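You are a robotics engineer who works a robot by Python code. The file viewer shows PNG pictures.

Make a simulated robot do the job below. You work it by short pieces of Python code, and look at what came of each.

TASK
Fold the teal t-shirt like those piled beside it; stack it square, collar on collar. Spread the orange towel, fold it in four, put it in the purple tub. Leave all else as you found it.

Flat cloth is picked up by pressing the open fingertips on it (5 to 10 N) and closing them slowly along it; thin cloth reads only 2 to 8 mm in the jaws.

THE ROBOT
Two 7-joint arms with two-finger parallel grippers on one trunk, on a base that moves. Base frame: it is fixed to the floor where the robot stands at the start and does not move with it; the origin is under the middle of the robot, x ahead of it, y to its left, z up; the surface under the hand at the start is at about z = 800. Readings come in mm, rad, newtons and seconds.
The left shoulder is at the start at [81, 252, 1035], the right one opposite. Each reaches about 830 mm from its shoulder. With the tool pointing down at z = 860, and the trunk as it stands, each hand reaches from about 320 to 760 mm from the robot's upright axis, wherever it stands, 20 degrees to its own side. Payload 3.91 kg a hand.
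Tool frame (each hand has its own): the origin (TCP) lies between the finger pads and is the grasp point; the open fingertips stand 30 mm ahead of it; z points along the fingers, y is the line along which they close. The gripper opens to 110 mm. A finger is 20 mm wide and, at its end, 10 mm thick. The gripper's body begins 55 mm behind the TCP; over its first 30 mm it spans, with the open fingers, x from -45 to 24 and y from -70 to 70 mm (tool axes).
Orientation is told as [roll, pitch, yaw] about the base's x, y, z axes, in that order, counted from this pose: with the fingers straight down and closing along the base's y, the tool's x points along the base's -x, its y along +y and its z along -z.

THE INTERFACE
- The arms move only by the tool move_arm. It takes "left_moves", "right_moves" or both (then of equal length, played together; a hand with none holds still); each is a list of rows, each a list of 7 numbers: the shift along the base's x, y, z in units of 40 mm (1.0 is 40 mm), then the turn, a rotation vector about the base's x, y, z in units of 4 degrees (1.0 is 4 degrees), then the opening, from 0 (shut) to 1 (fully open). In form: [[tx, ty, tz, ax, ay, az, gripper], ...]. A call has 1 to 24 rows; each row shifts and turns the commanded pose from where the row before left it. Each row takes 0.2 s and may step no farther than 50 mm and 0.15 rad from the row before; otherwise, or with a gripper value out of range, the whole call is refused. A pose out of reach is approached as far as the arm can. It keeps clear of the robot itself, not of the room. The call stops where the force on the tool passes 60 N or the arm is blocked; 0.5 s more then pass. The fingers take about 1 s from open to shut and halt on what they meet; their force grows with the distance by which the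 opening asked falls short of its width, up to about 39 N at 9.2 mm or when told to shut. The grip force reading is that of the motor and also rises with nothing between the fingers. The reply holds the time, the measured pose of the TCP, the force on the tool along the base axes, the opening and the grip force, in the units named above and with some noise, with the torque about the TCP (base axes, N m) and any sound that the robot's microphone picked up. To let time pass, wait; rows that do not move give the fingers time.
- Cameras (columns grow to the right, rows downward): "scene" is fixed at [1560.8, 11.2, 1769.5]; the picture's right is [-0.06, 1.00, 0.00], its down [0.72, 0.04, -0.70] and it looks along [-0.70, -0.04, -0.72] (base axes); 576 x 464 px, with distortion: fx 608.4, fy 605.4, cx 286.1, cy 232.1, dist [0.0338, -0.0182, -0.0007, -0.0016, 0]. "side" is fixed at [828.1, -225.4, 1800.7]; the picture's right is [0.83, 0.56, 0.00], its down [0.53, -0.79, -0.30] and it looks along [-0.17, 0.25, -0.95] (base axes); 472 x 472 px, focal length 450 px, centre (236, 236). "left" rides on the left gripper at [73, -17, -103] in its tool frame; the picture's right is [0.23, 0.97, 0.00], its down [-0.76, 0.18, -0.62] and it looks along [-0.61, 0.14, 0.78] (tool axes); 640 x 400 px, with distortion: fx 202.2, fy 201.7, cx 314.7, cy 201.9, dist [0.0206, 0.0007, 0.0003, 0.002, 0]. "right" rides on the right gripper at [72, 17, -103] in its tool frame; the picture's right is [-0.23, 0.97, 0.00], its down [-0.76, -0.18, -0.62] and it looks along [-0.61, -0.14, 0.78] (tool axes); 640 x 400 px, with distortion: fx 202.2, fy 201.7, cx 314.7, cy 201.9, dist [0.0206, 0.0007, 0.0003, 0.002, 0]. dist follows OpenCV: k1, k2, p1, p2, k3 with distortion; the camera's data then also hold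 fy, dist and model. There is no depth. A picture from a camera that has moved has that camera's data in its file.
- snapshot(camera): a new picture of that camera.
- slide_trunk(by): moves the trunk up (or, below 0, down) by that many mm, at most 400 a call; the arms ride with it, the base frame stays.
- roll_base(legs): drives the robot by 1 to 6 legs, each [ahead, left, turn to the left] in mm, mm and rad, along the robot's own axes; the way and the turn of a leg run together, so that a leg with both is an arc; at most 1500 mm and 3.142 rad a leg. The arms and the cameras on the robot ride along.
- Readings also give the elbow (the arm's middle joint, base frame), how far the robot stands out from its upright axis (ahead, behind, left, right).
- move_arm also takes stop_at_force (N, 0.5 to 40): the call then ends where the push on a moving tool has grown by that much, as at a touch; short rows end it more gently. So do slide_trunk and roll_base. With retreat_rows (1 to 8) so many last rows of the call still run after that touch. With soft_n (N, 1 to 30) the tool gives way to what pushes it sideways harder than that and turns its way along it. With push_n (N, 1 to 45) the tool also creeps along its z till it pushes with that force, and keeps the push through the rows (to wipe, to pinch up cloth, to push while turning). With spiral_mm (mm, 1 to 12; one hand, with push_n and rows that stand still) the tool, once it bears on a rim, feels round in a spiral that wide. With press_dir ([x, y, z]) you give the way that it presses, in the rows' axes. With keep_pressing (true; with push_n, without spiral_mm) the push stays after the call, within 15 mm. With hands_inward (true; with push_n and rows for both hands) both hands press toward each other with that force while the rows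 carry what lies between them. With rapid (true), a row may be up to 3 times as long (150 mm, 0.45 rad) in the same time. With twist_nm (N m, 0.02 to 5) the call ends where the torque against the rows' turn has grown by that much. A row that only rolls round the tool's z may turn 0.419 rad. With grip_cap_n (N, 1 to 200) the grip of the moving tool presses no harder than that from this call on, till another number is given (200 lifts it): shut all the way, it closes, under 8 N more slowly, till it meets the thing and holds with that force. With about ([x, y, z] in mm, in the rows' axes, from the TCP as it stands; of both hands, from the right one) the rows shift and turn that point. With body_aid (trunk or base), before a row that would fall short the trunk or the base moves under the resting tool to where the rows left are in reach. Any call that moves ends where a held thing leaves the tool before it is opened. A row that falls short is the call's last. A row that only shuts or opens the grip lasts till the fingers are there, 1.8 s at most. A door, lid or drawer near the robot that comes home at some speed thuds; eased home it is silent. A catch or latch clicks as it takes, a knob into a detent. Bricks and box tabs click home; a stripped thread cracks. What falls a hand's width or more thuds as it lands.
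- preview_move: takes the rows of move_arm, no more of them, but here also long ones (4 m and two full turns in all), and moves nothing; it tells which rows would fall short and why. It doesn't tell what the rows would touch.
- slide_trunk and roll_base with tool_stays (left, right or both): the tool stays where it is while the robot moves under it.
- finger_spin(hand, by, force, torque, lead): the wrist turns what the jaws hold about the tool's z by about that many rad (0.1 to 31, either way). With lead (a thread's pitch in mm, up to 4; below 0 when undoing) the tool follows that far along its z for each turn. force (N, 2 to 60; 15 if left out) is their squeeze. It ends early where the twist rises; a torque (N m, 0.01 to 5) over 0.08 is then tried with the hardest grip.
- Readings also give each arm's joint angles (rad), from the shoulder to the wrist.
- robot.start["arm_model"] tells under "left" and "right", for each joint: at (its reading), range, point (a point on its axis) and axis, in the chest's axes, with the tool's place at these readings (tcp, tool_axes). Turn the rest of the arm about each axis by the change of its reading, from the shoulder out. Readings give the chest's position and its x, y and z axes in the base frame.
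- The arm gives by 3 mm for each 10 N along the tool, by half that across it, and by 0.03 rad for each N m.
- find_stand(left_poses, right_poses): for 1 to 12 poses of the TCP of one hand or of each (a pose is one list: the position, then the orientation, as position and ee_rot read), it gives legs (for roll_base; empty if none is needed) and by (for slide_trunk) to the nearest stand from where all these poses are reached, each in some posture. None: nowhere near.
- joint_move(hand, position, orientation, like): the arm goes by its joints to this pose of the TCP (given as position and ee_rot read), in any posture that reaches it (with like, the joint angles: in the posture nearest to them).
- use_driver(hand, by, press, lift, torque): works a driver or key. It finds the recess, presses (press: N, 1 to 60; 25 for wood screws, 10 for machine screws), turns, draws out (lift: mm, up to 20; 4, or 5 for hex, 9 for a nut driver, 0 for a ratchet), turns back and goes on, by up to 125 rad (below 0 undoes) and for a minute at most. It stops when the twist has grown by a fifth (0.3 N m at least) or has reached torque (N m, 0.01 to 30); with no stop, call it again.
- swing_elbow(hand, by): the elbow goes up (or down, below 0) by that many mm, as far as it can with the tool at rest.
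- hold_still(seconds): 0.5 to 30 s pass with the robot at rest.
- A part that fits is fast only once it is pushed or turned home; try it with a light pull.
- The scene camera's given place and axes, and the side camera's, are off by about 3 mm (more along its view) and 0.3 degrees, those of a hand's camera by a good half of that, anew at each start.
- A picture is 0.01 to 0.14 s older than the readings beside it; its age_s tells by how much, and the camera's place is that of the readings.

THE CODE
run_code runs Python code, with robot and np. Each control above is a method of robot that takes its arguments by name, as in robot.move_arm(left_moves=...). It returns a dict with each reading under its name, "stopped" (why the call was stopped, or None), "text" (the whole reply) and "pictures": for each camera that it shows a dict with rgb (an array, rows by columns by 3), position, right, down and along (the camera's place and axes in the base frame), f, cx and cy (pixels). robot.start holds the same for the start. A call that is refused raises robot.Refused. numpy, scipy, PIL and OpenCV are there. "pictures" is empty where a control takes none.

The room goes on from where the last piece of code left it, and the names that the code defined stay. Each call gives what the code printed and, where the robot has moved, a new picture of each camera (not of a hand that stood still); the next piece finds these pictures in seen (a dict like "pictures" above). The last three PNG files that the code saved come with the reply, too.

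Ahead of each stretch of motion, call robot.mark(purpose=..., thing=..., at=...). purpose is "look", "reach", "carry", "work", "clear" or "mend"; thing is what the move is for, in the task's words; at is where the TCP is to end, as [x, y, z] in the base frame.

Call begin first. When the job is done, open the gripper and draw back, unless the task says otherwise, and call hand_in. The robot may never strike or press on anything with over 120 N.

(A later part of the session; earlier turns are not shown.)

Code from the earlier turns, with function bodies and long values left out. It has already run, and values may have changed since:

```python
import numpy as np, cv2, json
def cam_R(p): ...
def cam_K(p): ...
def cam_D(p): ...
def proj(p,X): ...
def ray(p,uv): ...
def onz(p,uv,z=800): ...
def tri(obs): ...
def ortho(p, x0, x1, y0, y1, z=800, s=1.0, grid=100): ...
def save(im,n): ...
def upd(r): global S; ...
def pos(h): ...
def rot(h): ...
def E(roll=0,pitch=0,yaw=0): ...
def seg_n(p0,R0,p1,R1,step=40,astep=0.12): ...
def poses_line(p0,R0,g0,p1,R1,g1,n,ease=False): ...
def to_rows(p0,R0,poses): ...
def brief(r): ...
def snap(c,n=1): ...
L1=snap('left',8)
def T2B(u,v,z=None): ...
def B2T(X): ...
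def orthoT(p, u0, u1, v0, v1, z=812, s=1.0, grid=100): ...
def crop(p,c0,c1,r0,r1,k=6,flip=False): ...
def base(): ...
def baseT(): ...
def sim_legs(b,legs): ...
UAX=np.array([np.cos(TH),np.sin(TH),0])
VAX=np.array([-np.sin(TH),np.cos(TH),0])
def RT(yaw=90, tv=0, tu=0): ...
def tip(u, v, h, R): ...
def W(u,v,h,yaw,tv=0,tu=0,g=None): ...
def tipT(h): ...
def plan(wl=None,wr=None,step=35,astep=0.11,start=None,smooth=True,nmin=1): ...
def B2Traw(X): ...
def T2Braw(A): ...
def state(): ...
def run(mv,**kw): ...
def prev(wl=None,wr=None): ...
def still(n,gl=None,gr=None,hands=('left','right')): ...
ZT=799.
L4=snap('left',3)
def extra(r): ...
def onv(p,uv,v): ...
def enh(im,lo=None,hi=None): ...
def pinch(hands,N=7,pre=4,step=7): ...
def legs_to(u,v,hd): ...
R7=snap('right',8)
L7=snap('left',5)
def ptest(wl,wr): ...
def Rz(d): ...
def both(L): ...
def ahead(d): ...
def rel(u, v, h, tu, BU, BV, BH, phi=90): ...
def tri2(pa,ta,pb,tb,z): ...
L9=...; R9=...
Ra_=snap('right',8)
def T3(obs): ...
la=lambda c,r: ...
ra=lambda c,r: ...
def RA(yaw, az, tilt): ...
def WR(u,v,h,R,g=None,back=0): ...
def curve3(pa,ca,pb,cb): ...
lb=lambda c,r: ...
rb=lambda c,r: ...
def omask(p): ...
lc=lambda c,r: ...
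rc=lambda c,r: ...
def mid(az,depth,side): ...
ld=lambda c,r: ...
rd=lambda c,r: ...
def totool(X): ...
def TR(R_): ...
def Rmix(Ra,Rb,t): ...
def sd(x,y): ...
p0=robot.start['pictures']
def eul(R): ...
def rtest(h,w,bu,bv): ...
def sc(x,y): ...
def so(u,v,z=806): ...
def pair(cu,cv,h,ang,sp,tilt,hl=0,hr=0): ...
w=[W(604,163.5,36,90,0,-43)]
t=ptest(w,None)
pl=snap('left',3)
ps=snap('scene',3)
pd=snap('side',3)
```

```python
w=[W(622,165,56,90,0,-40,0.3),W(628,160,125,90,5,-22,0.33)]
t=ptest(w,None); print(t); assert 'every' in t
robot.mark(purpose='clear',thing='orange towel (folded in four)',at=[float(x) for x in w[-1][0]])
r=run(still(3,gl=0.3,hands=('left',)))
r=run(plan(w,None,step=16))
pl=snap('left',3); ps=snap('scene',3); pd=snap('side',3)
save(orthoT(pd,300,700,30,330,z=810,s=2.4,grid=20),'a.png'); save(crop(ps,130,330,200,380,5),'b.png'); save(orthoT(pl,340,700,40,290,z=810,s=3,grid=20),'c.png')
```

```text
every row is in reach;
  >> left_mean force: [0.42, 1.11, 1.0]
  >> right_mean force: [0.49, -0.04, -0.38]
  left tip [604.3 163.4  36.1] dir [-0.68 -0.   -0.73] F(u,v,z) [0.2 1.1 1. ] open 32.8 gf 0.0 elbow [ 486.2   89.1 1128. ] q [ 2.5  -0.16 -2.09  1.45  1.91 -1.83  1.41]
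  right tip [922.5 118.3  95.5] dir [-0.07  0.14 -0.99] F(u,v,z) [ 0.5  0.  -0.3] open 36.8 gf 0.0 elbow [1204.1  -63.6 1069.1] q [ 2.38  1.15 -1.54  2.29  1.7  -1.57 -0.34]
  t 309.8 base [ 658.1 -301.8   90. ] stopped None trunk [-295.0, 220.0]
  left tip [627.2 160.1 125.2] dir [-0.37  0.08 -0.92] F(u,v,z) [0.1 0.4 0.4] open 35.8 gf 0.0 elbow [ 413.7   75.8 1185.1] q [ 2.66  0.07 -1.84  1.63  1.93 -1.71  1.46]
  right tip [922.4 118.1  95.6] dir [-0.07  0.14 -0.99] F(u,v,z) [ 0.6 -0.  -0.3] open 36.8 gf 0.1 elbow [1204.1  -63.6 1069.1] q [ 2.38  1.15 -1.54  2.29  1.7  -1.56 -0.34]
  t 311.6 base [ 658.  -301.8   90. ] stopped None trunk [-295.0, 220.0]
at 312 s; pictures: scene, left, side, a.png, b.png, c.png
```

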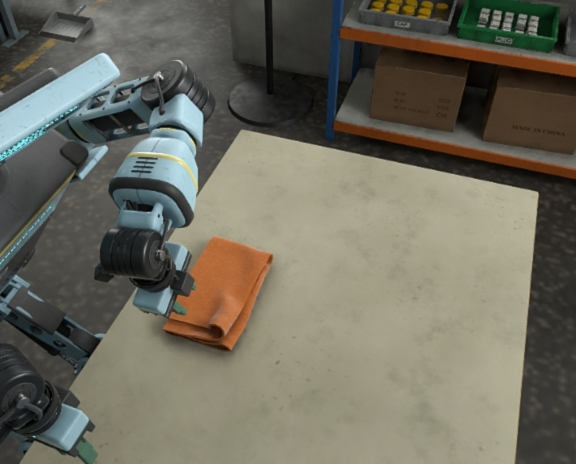

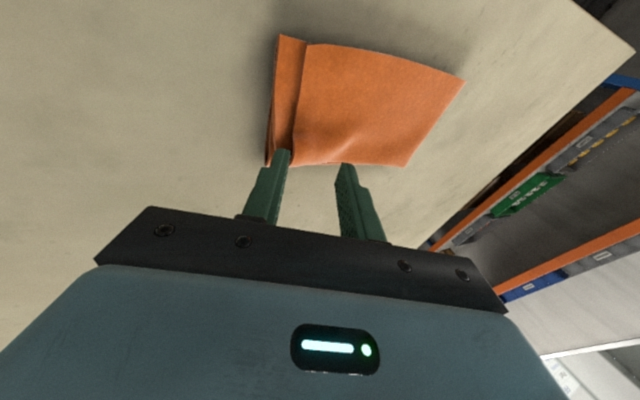

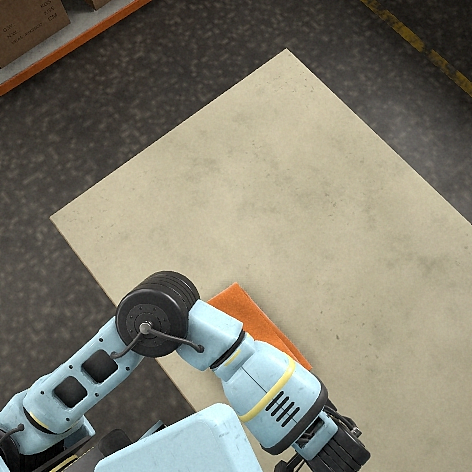

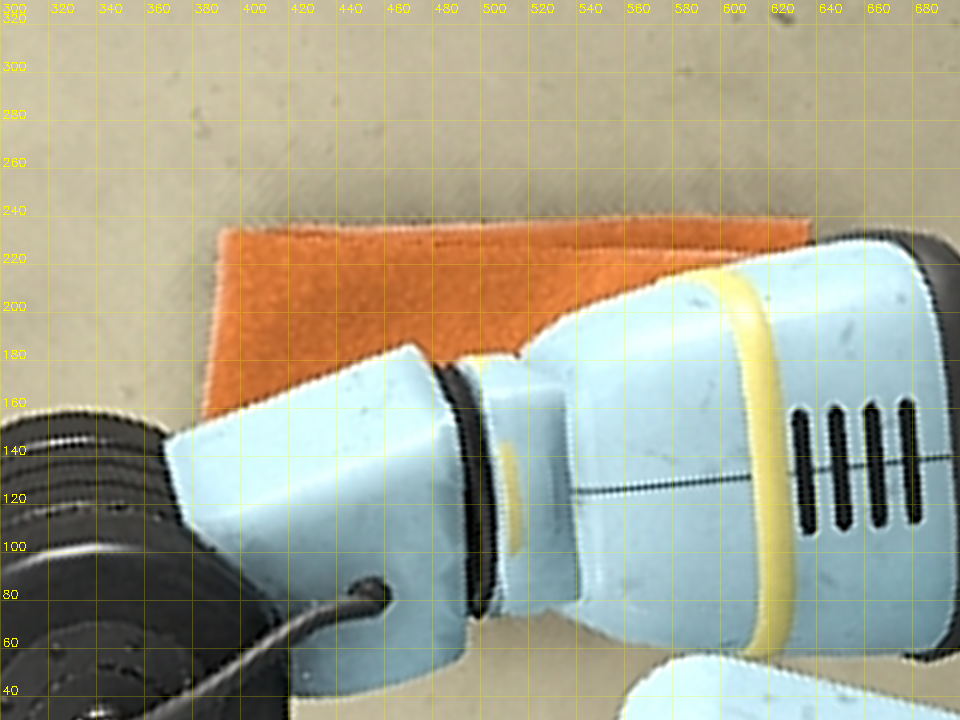

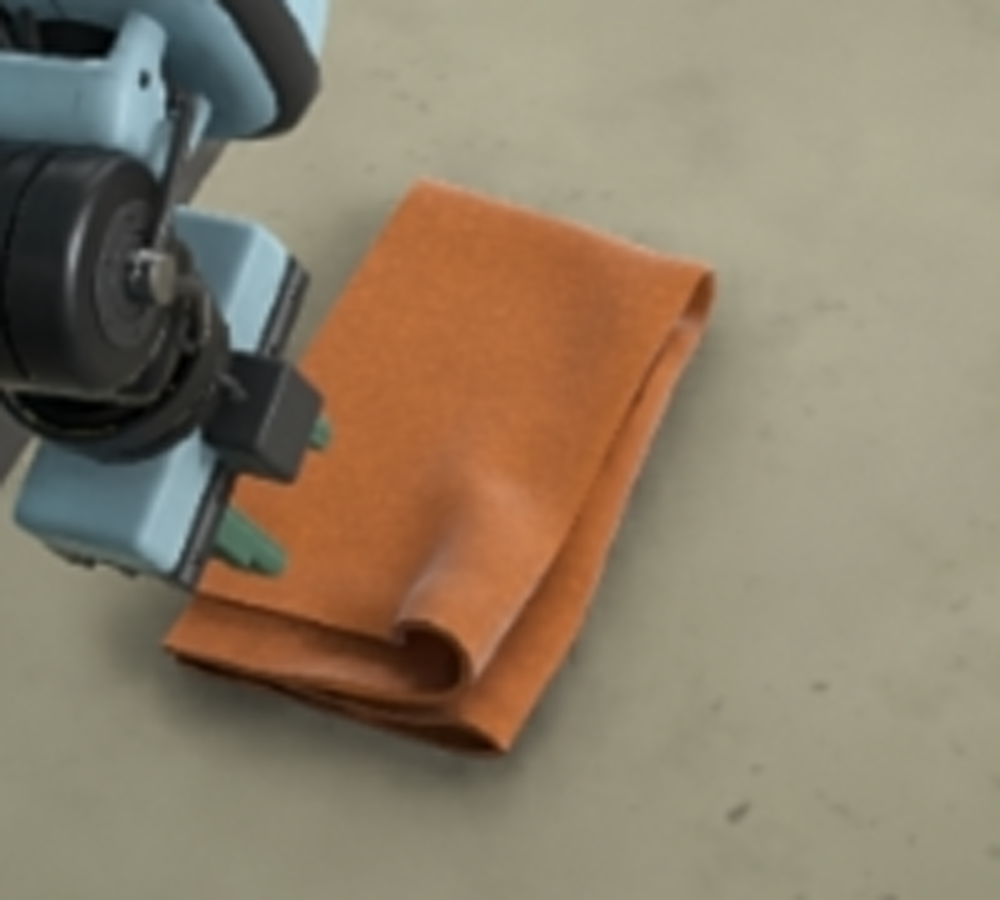

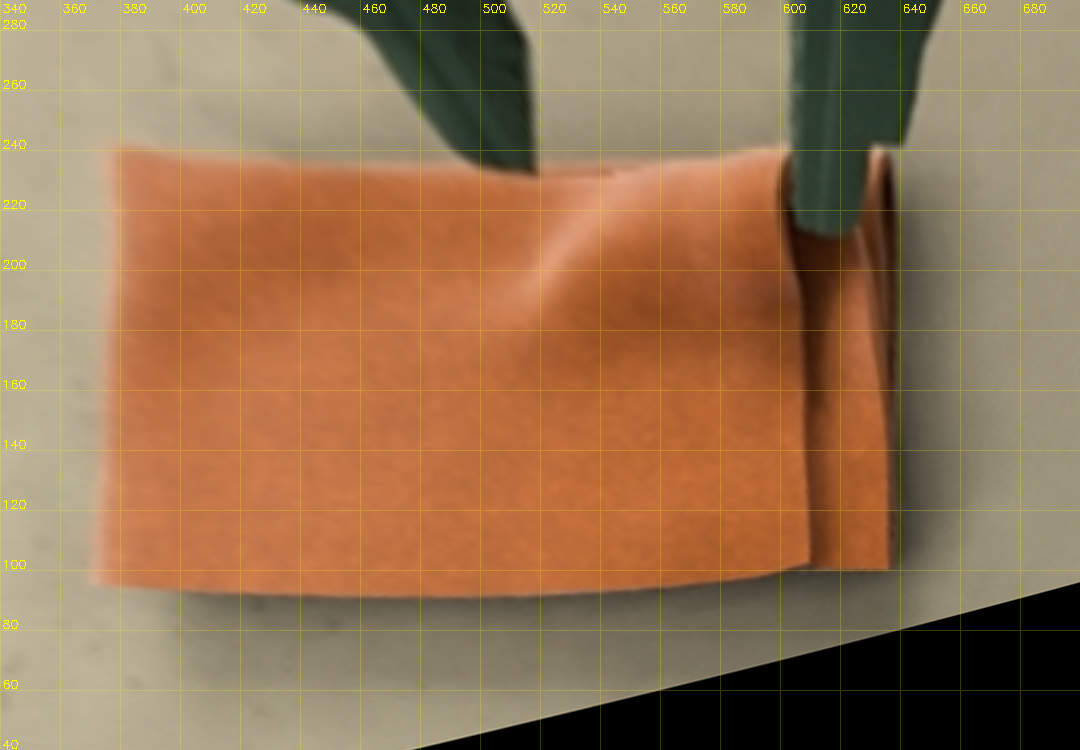

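```python
names=['L1','R2','L2','L3','R3','L4','R4','R5','R6','L6','R7','L7','R8','L8','L9','R9','La_','Ra_','Lb','Rb']
ims=[]
for n in names:
    p_=globals()[n]; c=B2T([p_['position']])[0]; a=np.array(p_['along']); a2=[a@UAX,a@VAX,a[2]]
    print(n,c.round(0),np.round(a2,2))
    im=cv2.resize(p_['rgb'],(384,240)); im=np.ascontiguousarray(im); cv2.putText(im,n,(5,20),0,0.7,(255,255,0),2); ims.append(im)
save(np.vstack([np.hstack(ims[i:i+4]) for i in range(0,20,4)]),'a.png')
```

```text
L1 [ 180.  421. 1351.] [ 0.99  0.03 -0.12]
R2 [ 926.  153. 1083.] [ 0.15  0.6  -0.78]
L2 [ 535.  252. 1351.] [ 0.23  0.96 -0.12]
L3 [341. 217. 979.] [ 0.6   0.15 -0.78]
R3 [1108.  218.  979.] [-0.61  0.14 -0.78]
L4 [ 330.  239. 1018.] [ 0.61  0.14 -0.78]
R4 [1111.  243. 1018.] [-0.61  0.14 -0.78]
R5 [1110.  143.  972.] [-0.61  0.14 -0.78]
R6 [1473.   -3. 1002.] [-0.61  0.51 -0.61]
L6 [1283.   26. 1018.] [-0.6   0.27 -0.75]
R7 [1463.  161. 1202.] [-0.49  0.39 -0.78]
L7 [1003.  374. 1072.] [-0.14  0.6  -0.78]
R8 [706. 242. 980.] [-0.02  0.61 -0.79]
L8 [738. 417. 968.] [-0.3   0.65 -0.7 ]
L9 [1300.   67. 1219.] [-0.24  0.6  -0.76]
R9 [1575.  110. 1181.] [-0.38  0.5  -0.78]
La_ [ 208.   80. 1219.] [-0.13  0.64 -0.76]
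Ra_ [ 486.   75. 1181.] [-0.28  0.56 -0.78]
Lb [  10.   54. 1200.] [ 0.23  0.69 -0.69]
Rb [ 385.   90. 1220.] [-0.31  0.82 -0.47]
at 312 s; pictures: a.png
```

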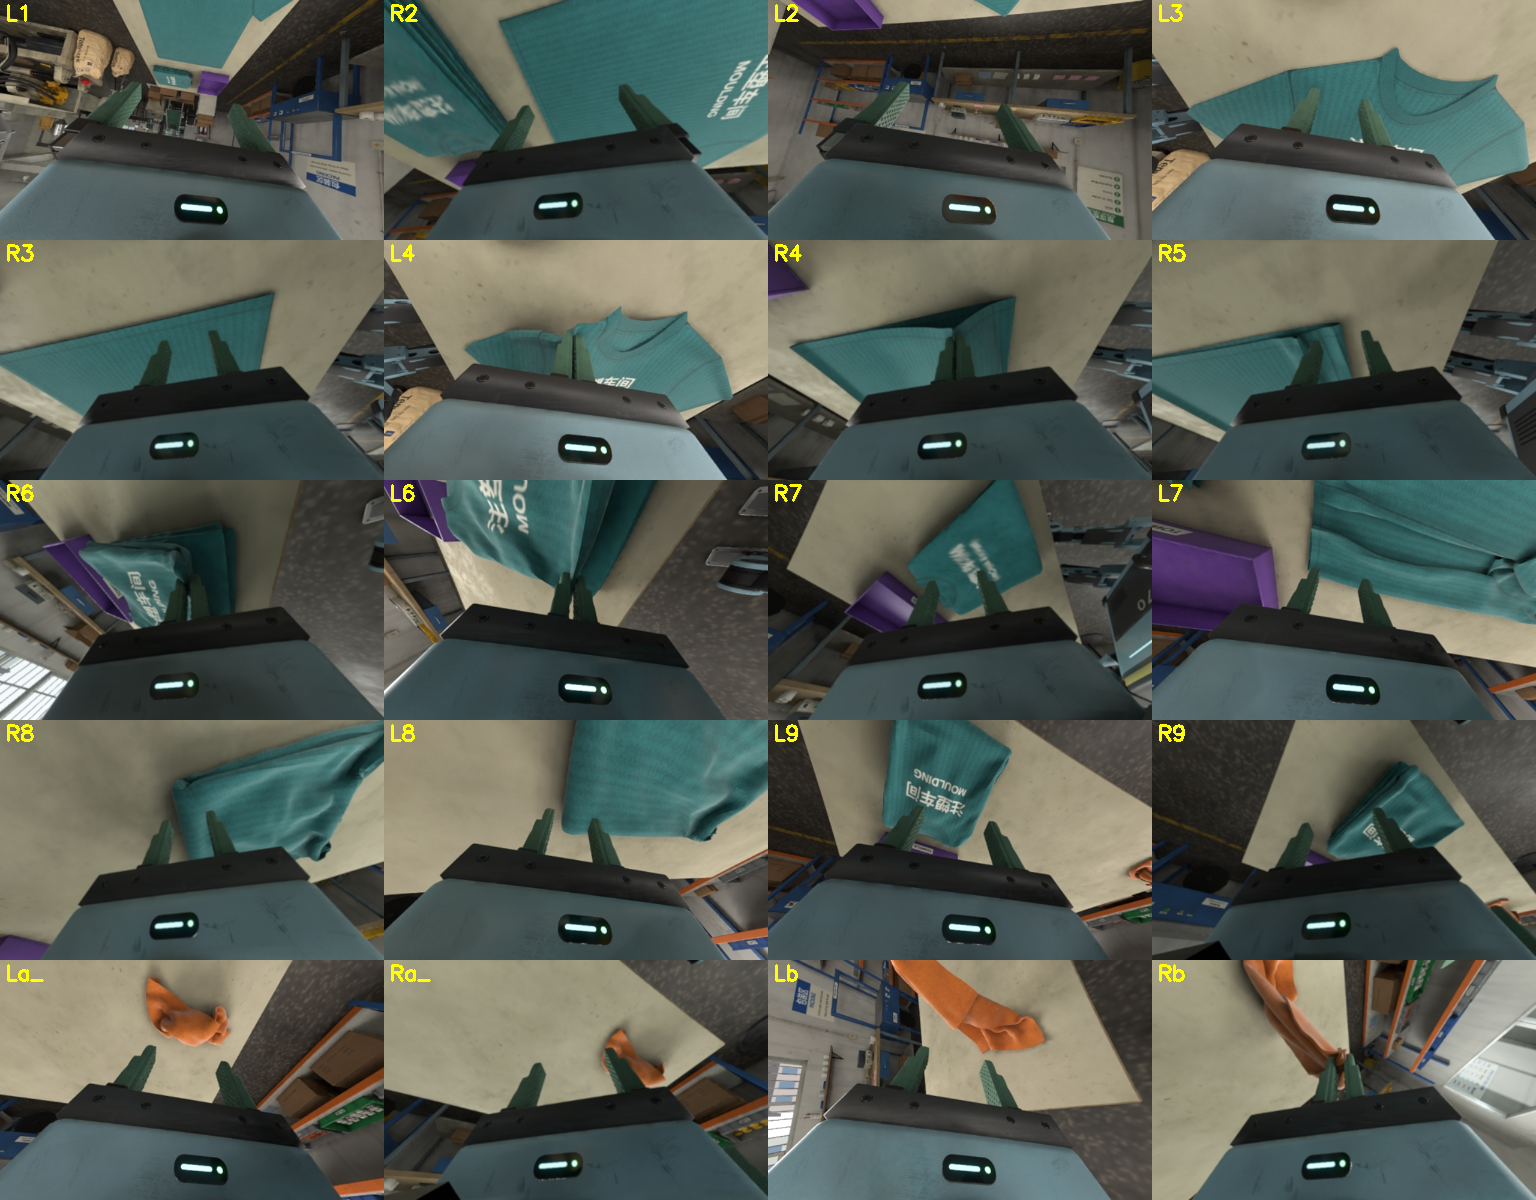

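```python
save(enh(crop(L1,0,640,0,260,2,True)),'a.png')
save(np.hstack([orthoT(R9,1200,3200,-1100,1800,z=0,s=0.3,grid=200),orthoT(R7,1200,3200,-1100,1800,z=0,s=0.3,grid=200)]),'b.png')
save(np.hstack([orthoT(L7,1080,1520,420,760,z=ZT+76,s=1.7,grid=50),orthoT(L7,1080,1520,420,760,z=ZT+4,s=1.7,grid=50)]),'c.png')
print(robot.start['text'][:2500])
```

```text
clock: 0.0
left_position: [482.9, 137.2, 994.7]
left_ee_rot: [0.005, 0.002, 0.009]
left_wrist_force: [0.0, 0.0, 0.0]
left_wrist_torque: [0.0, 0.0, 0.0]
left_opening: 110.0
left_grip_force: 0.1
left_joint angles: [2.534, 0.593, -1.592, 1.805, 1.916, -1.686, 1.236]
left_elbow: [354.1, 413.0, 1140.9]
right_position: [529.8, -227.5, 979.4]
right_ee_rot: [-0.007, 0.005, -0.002]
right_wrist_force: [0.0, 0.0, 0.0]
right_wrist_torque: [0.0, 0.0, 0.0]
right_opening: 110.0
right_grip_force: 0.0
right_joint angles: [2.536, 0.747, -1.686, 1.691, 1.859, -1.686, 0.946]
right_elbow: [329.1, -456.0, 1128.1]
trunk travel left (down, up): [-296.0, 218.0]
robot x, y, heading: [1.8, -1.8, 0.001]
stands out: [580.0, 320.0, 470.0, 530.0]
chest position: [64.8, -0.1, 1046.0]
chest axes: [[0.8307, 0.0, -0.5567], [0.0, 1.0, 0.0], [0.5567, 0.0, 0.8307]]
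at 312 s; pictures: a.png, b.png, c.png
```

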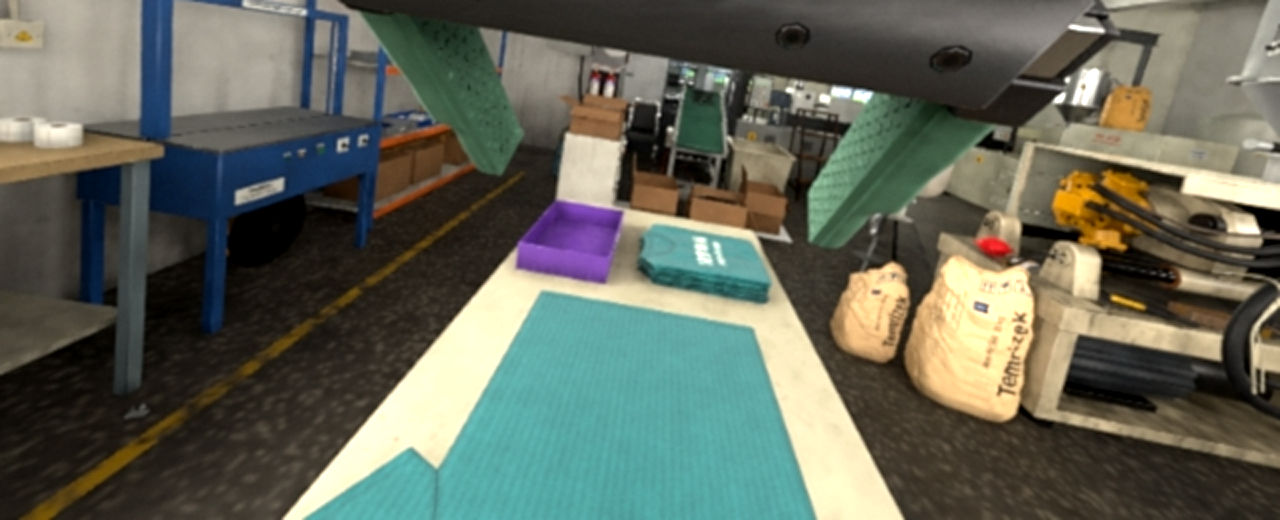

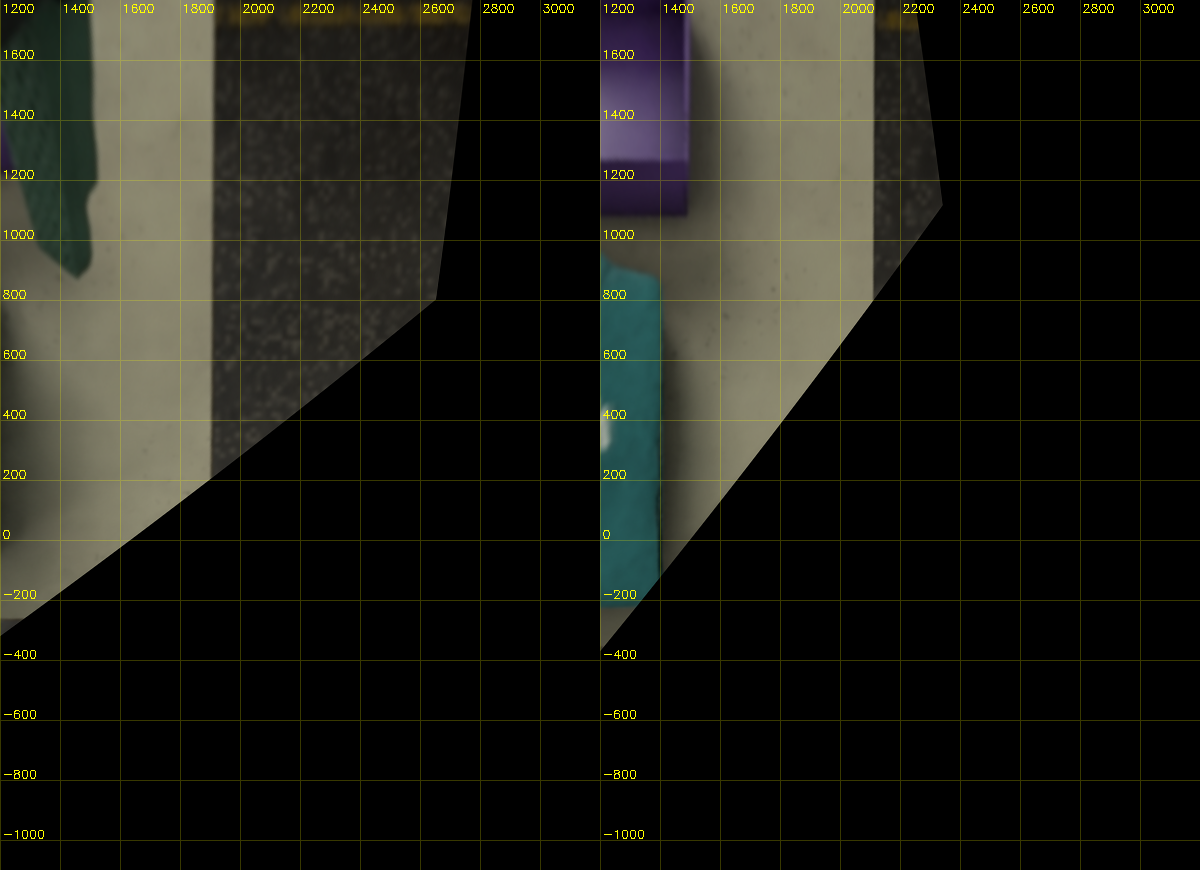

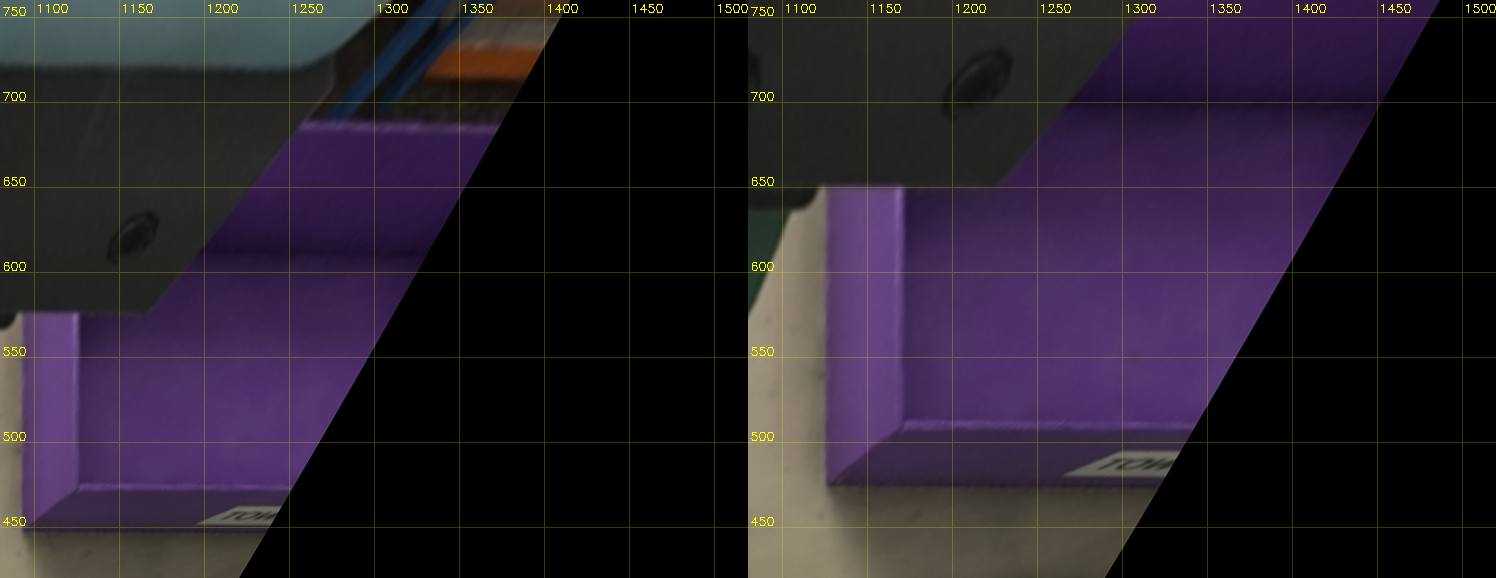

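```python
def btest(wl,wr,bu,bv):
    b=baseT(); d=T2B(b[0],b[1],0)-T2B(bu,bv,0)
    f=lambda w:[(p+d,R,g) for p,R,g in w] if w else None
    return ptest(f(wl),f(wr))
print('push',ptest([W(560,260,110,90,3,-8,0.8),W(512,300,40,90,0,0,1.0),W(512,300,3,90,0,0,1.0)],None))
for bu,bv in((658,-492),(658,-540),(510,-492),(510,-540)):
  for tl in(35,45,55):
    wl=[W(430,-30,150,30,20,0),W(412,-40,45,0,tl,4),W(412,-8,8,0,tl,4),W(412,20,60,0,tl+10,4)]
    wr=[W(750,-40,120,180,20,0),W(597,-40,45,180,tl,-4),W(597,-8,8,180,tl,-4),W(597,20,60,180,tl+10,-4)]
    print(bu,bv,tl,btest(wl,wr,bu,bv)[:230])
for bv in(-240,-270,-300):
  for tl in(30,40,50):
    wl=[W(1200,200,200,0,60,4),W(1200,560,190,0,65,4),W(1200,560,50,0,tl,4)]
    wr=[W(1385,200,200,180,60,-4),W(1385,560,190,180,65,-4),W(1385,560,50,180,tl,-4)]
    print('tub',bv,tl,btest(wl,wr,1292,bv)[:230])
```

```text
push every row is in reach;
658 -492 35 left : row 2 (row 2: joint 4 at its end (1 is at the shoulder); short by 19.0 mm and 0.105 rad
658 -492 45 left : row 2, 3, 4 (row 2: joint 4 at its end (1 is at the shoulder); short by 51.0 mm and 0.314 rad
658 -492 55 left : row 2, 3, 4 (row 2: joint 4 at its end (1 is at the shoulder); short by 68.0 mm and 0.454 rad
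658 -540 35 every row is in reach;
658 -540 45 every row is in reach;
658 -540 55 left : row 2 (row 2: joint 4 at its end (1 is at the shoulder); short by 18.0 mm and 0.122 rad
510 -492 35 every row is in reach;
510 -492 45 every row is in reach;
510 -492 55 left : row 2 (row 2: joint 4 at its end (1 is at the shoulder); short by 20.0 mm and 0.14 rad | right : row 2 (row 2: joint 4 at its end (1 is at the shoulder); short by 87.0 mm and 0.314 rad
510 -540 35 every row is in reach;
510 -540 45 every row is in reach;
510 -540 55 every row is in reach;
tub -240 30 left : row 1 (row 1: the arm would meet the robot's body; short by 13.0 mm and 0.209 rad | right : row 1 (row 1: joint 4 at its end (1 is at the shoulder); short by 96.0 mm and 0.471 rad
tub -240 40 left : row 1 (row 1: the arm would meet the robot's body; short by 13.0 mm and 0.209 rad | right : row 1 (row 1: joint 4 at its end (1 is at the shoulder); short by 96.0 mm and 0.471 rad
tub -240 50 left : row 1 (row 1: the arm would meet the robot's body; short by 13.0 mm and 0.209 rad | right : row 1 (row 1: joint 4 at its end (1 is at the shoulder); short by 96.0 mm and 0.471 rad
tub -270 30 left : row 3 (row 3: the arm is stretched; short by 15.0 mm and 0.07 rad | right : row 3 (row 3: the arm is stretched; short by 15.0 mm and 0.07 rad
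tub -270 40 every row is in reach;
tub -270 50 every row is in reach;
tub -300 30 left : row 3 (row 3: the arm is stretched; short by 51.0 mm and 0.244 rad | right : row 3 (row 3: the arm is stretched; short by 55.0 mm and 0.262 rad
tub -300 40 left : row 3 (row 3: the arm is stretched; short by 21.0 mm and 0.07 rad | right : row 3 (row 3: the arm is stretched; short by 24.0 mm and 0.087 rad
tub -300 50 every row is in reach;
at 312 s; pictures: scene, side
```

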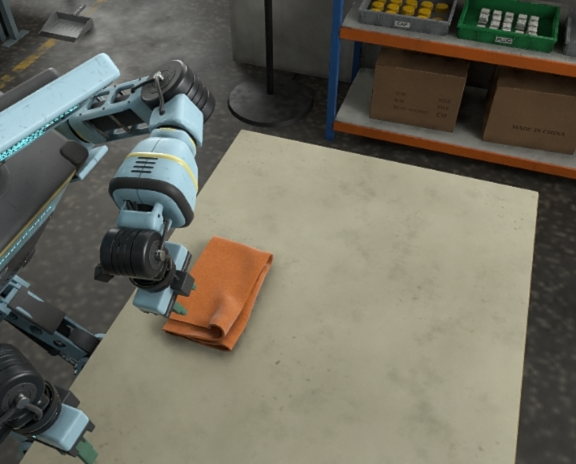

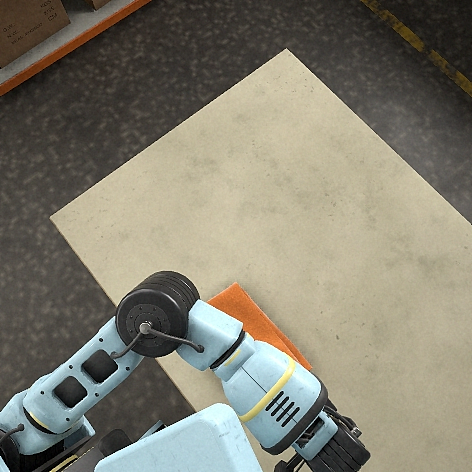

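```python
save(np.hstack([orthoT(L1,0,2200,-1700,100,z=0,s=0.35,grid=200),orthoT(ps,-600,1600,-1700,100,z=0,s=0.35,grid=200)]),'a.png')
w=[W(570,270,115,90,3,-10,0.7),W(514,340,55,90,0,0,1.0),W(512,347,6,90,0,0,1.0)]
t=ptest(w,None); print(t); assert 'every' in t
robot.mark(purpose='reach',thing='orange towel (behind the folded packet)',at=[float(x) for x in w[-1][0]])
r=run(plan(w,None,step=28))
pl=snap('left',3); pr=snap('right',2)
save(orthoT(pl,340,700,60,400,z=806,s=2.5,grid=20),'b.png'); save(orthoT(pr,-400,1800,-1700,100,z=0,s=0.35,grid=200),'c.png')
```

```text
every row is in reach;
  left tip [512.2 347.    5.5] dir [-0. -0. -1.] F(u,v,z) [-0.2  0.  -0.3] open 110.0 gf 0.0 elbow [ 330.9  101.2 1068. ] q [ 2.29  0.32 -1.87  1.09  1.8  -1.41  0.74]
  right tip [922.4 118.3  95.6] dir [-0.07  0.14 -0.99] F(u,v,z) [ 0.6  0.1 -0.6] open 36.8 gf 0.1 elbow [1204.1  -63.5 1070.1] q [ 2.38  1.15 -1.54  2.29  1.7  -1.56 -0.34]
  t 314.2 base [ 658.  -301.7   90. ] stopped None trunk [-295.0, 220.0]
at 314 s; pictures: scene, left, side, a.png, b.png, c.png
```

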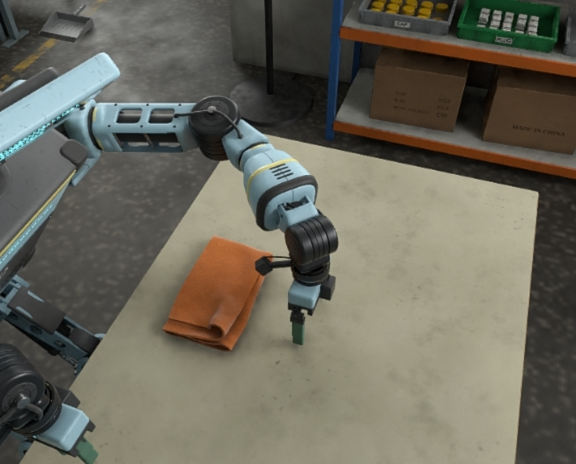

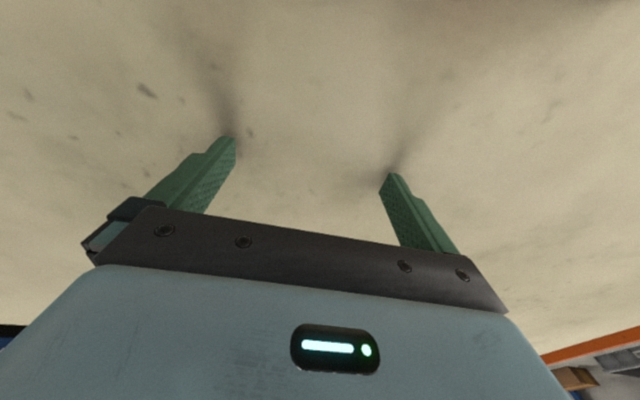

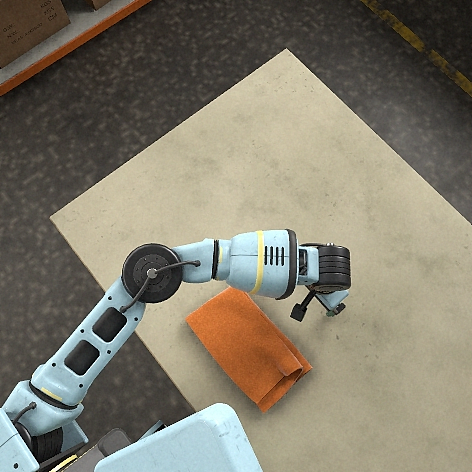

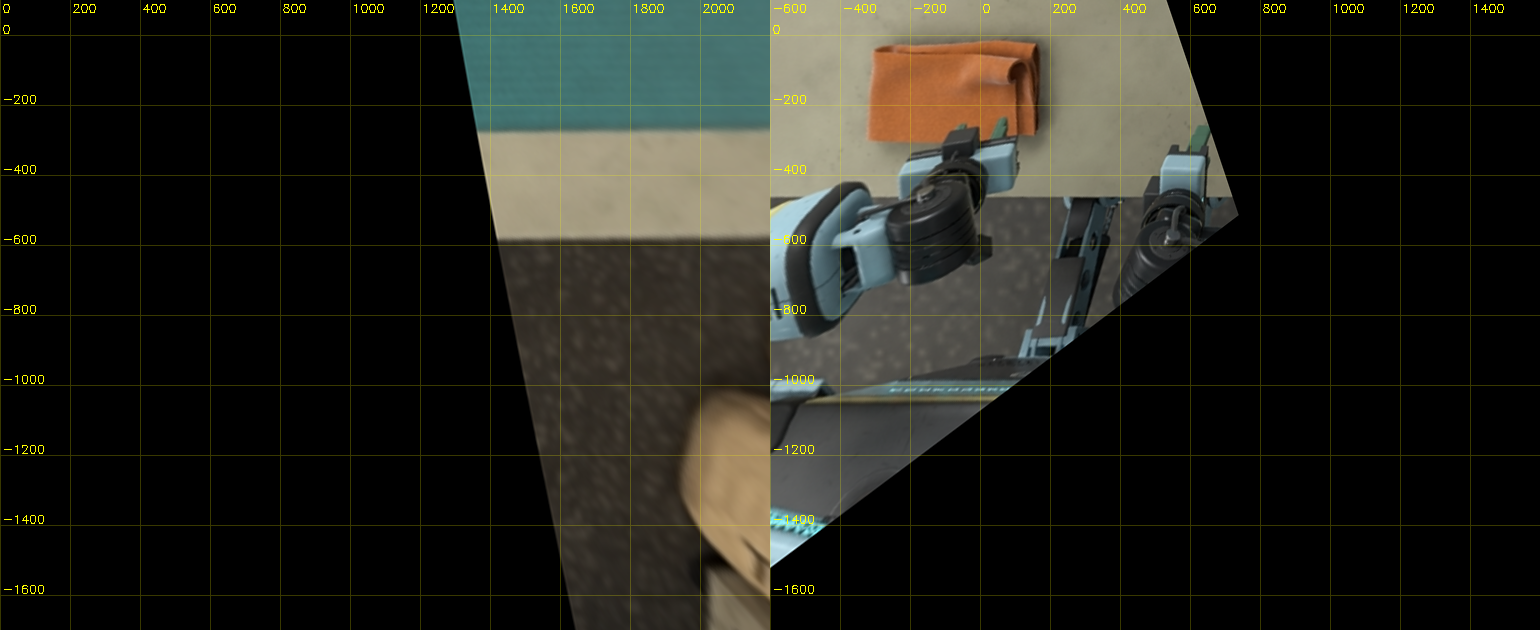

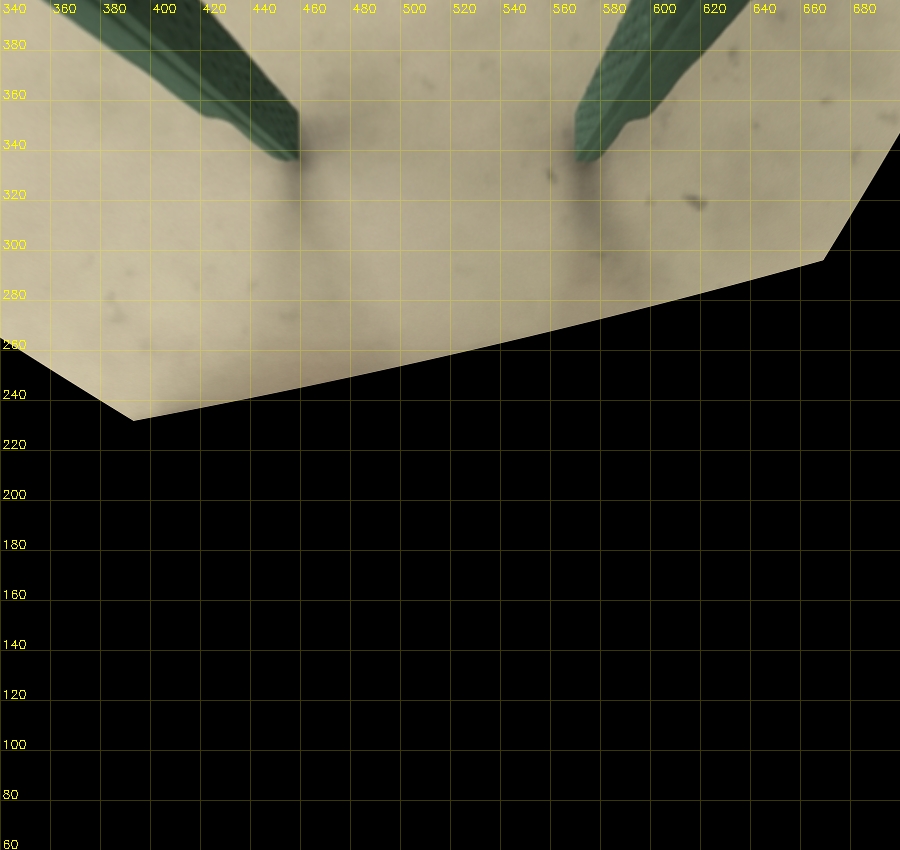

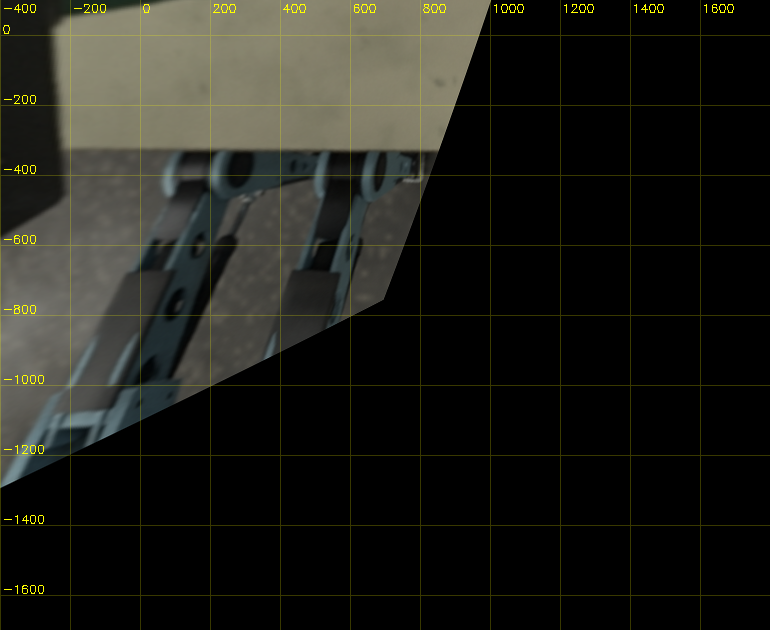

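```python
ims=[orthoT(q_,-200,1600,-1500,100,z=0,s=0.3,grid=200) for q_ in (p0['side'],p0['scene'],Ra_,R9,L9,L4)]
save(np.vstack([np.hstack(ims[:3]),np.hstack(ims[3:])]),'a.png')
pd=snap('side',4); save(orthoT(pd,340,700,40,290,z=812,s=3,grid=20),'b.png')
```

```text
at 314 s; pictures: a.png, b.png
```

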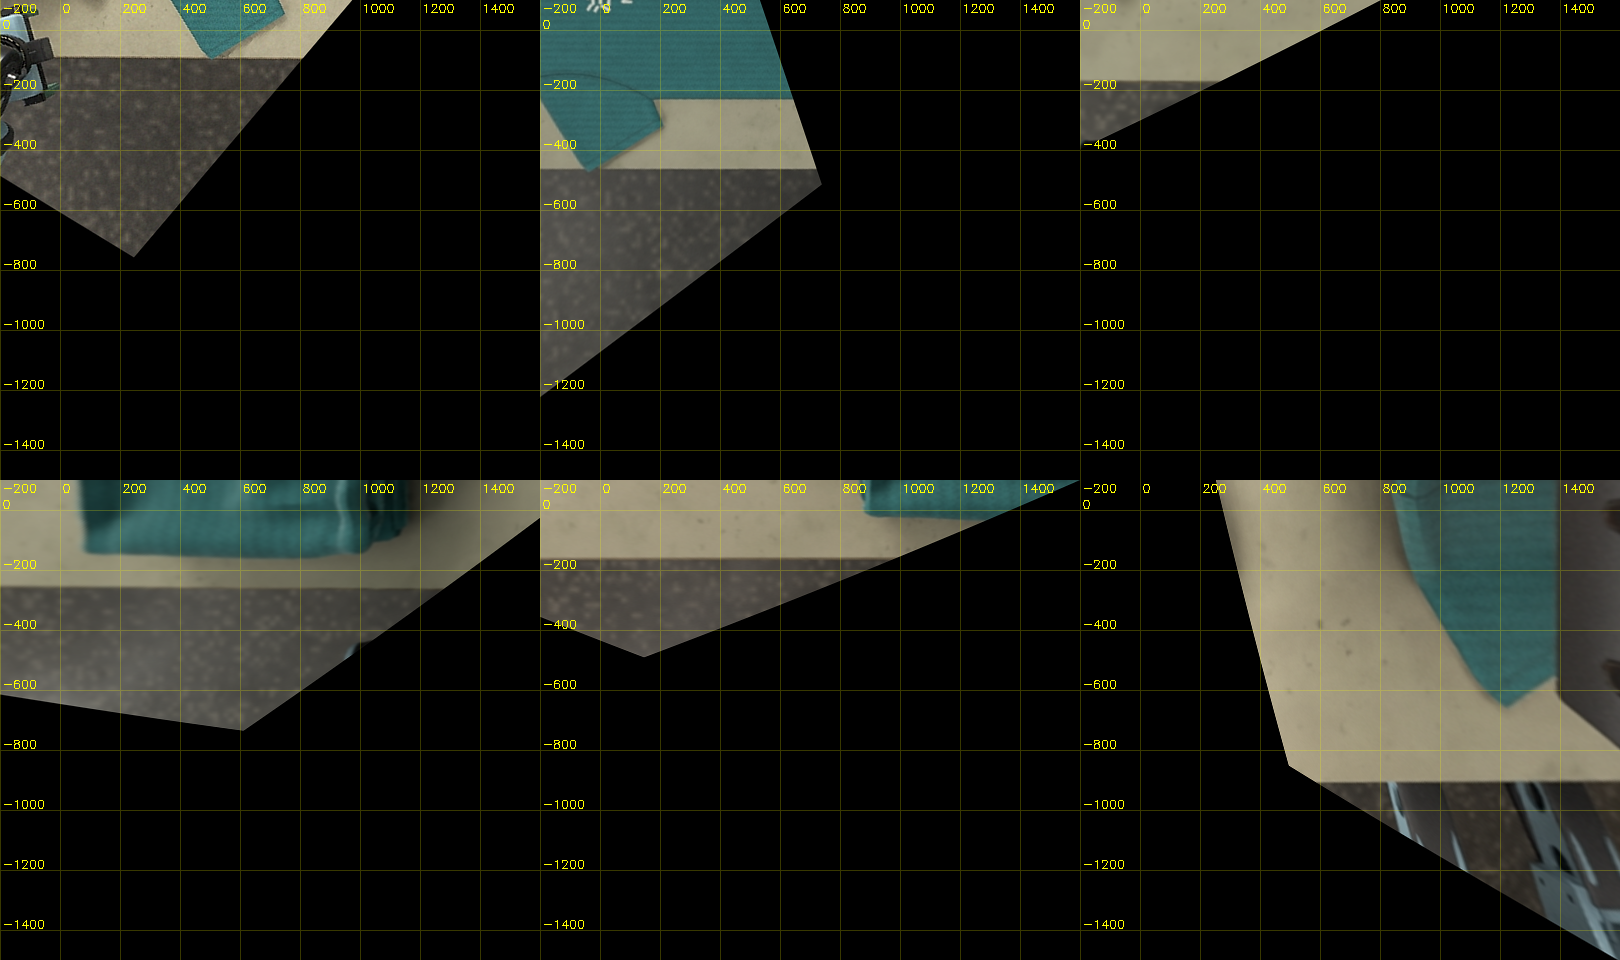

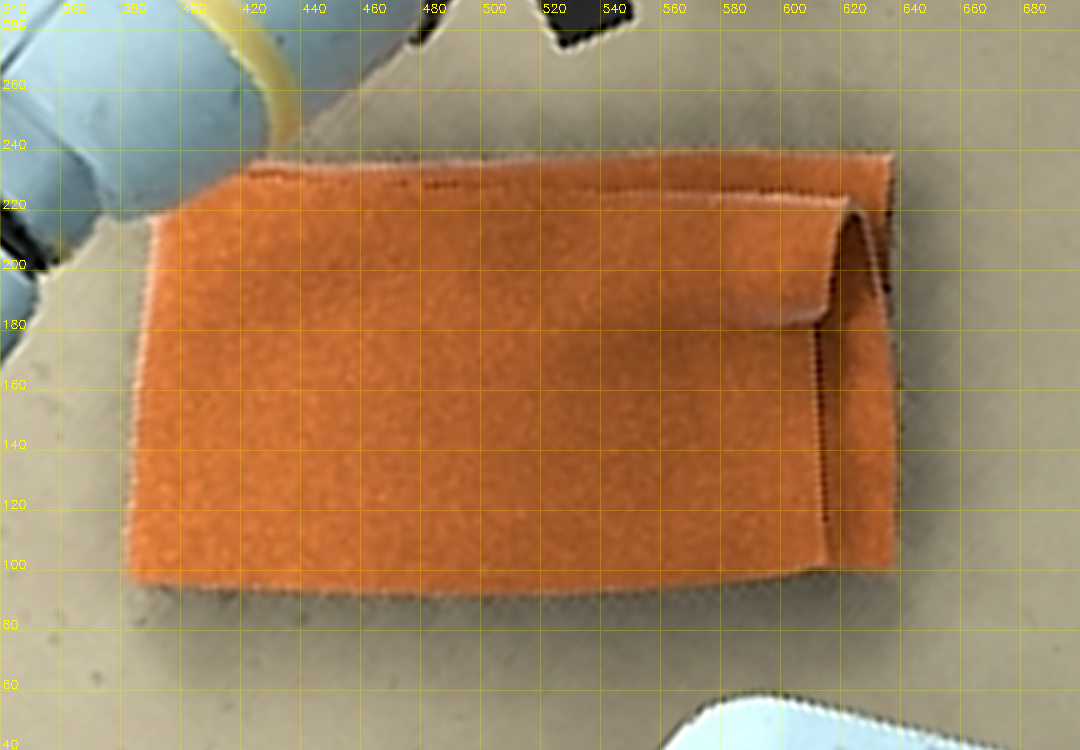

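```python
robot.mark(purpose='work',thing='orange towel (slide its open side over the edge)',at=[float(x) for x in W(512,110,6,90)[0]])
r=upd(robot.roll_base(legs=legs_to(658,-539,90.0))); extra(r); state()
pd=snap('side',4); ps=snap('scene',3); pl=snap('left',2)
save(orthoT(pd,340,700,-100,160,z=812,s=3,grid=20),'a.png'); save(crop(ps,60,260,190,350,5),'b.png')
```

```text
left tip [511.1 110.    5.9] dir [-0.  0. -1.] F(u,v,z) [-0.2  1.2  0.1] open 109.8 gf 0.0 elbow [ 330.  -135.9 1068. ] q [ 2.3   0.32 -1.87  1.09  1.8  -1.41  0.74]
  right tip [ 921.5 -117.9   95.7] dir [-0.07  0.14 -0.99] F(u,v,z) [ 0.6  0.1 -0.9] open 36.8 gf 0.1 elbow [1203.9 -298.2 1070.1] q [ 2.38  1.15 -1.54  2.29  1.7  -1.56 -0.34]
  t 325.5 base [ 662.6 -540.1   90.1] stopped None trunk [-295.0, 220.0]
at 326 s; pictures: scene, right, left, side, a.png, b.png
```

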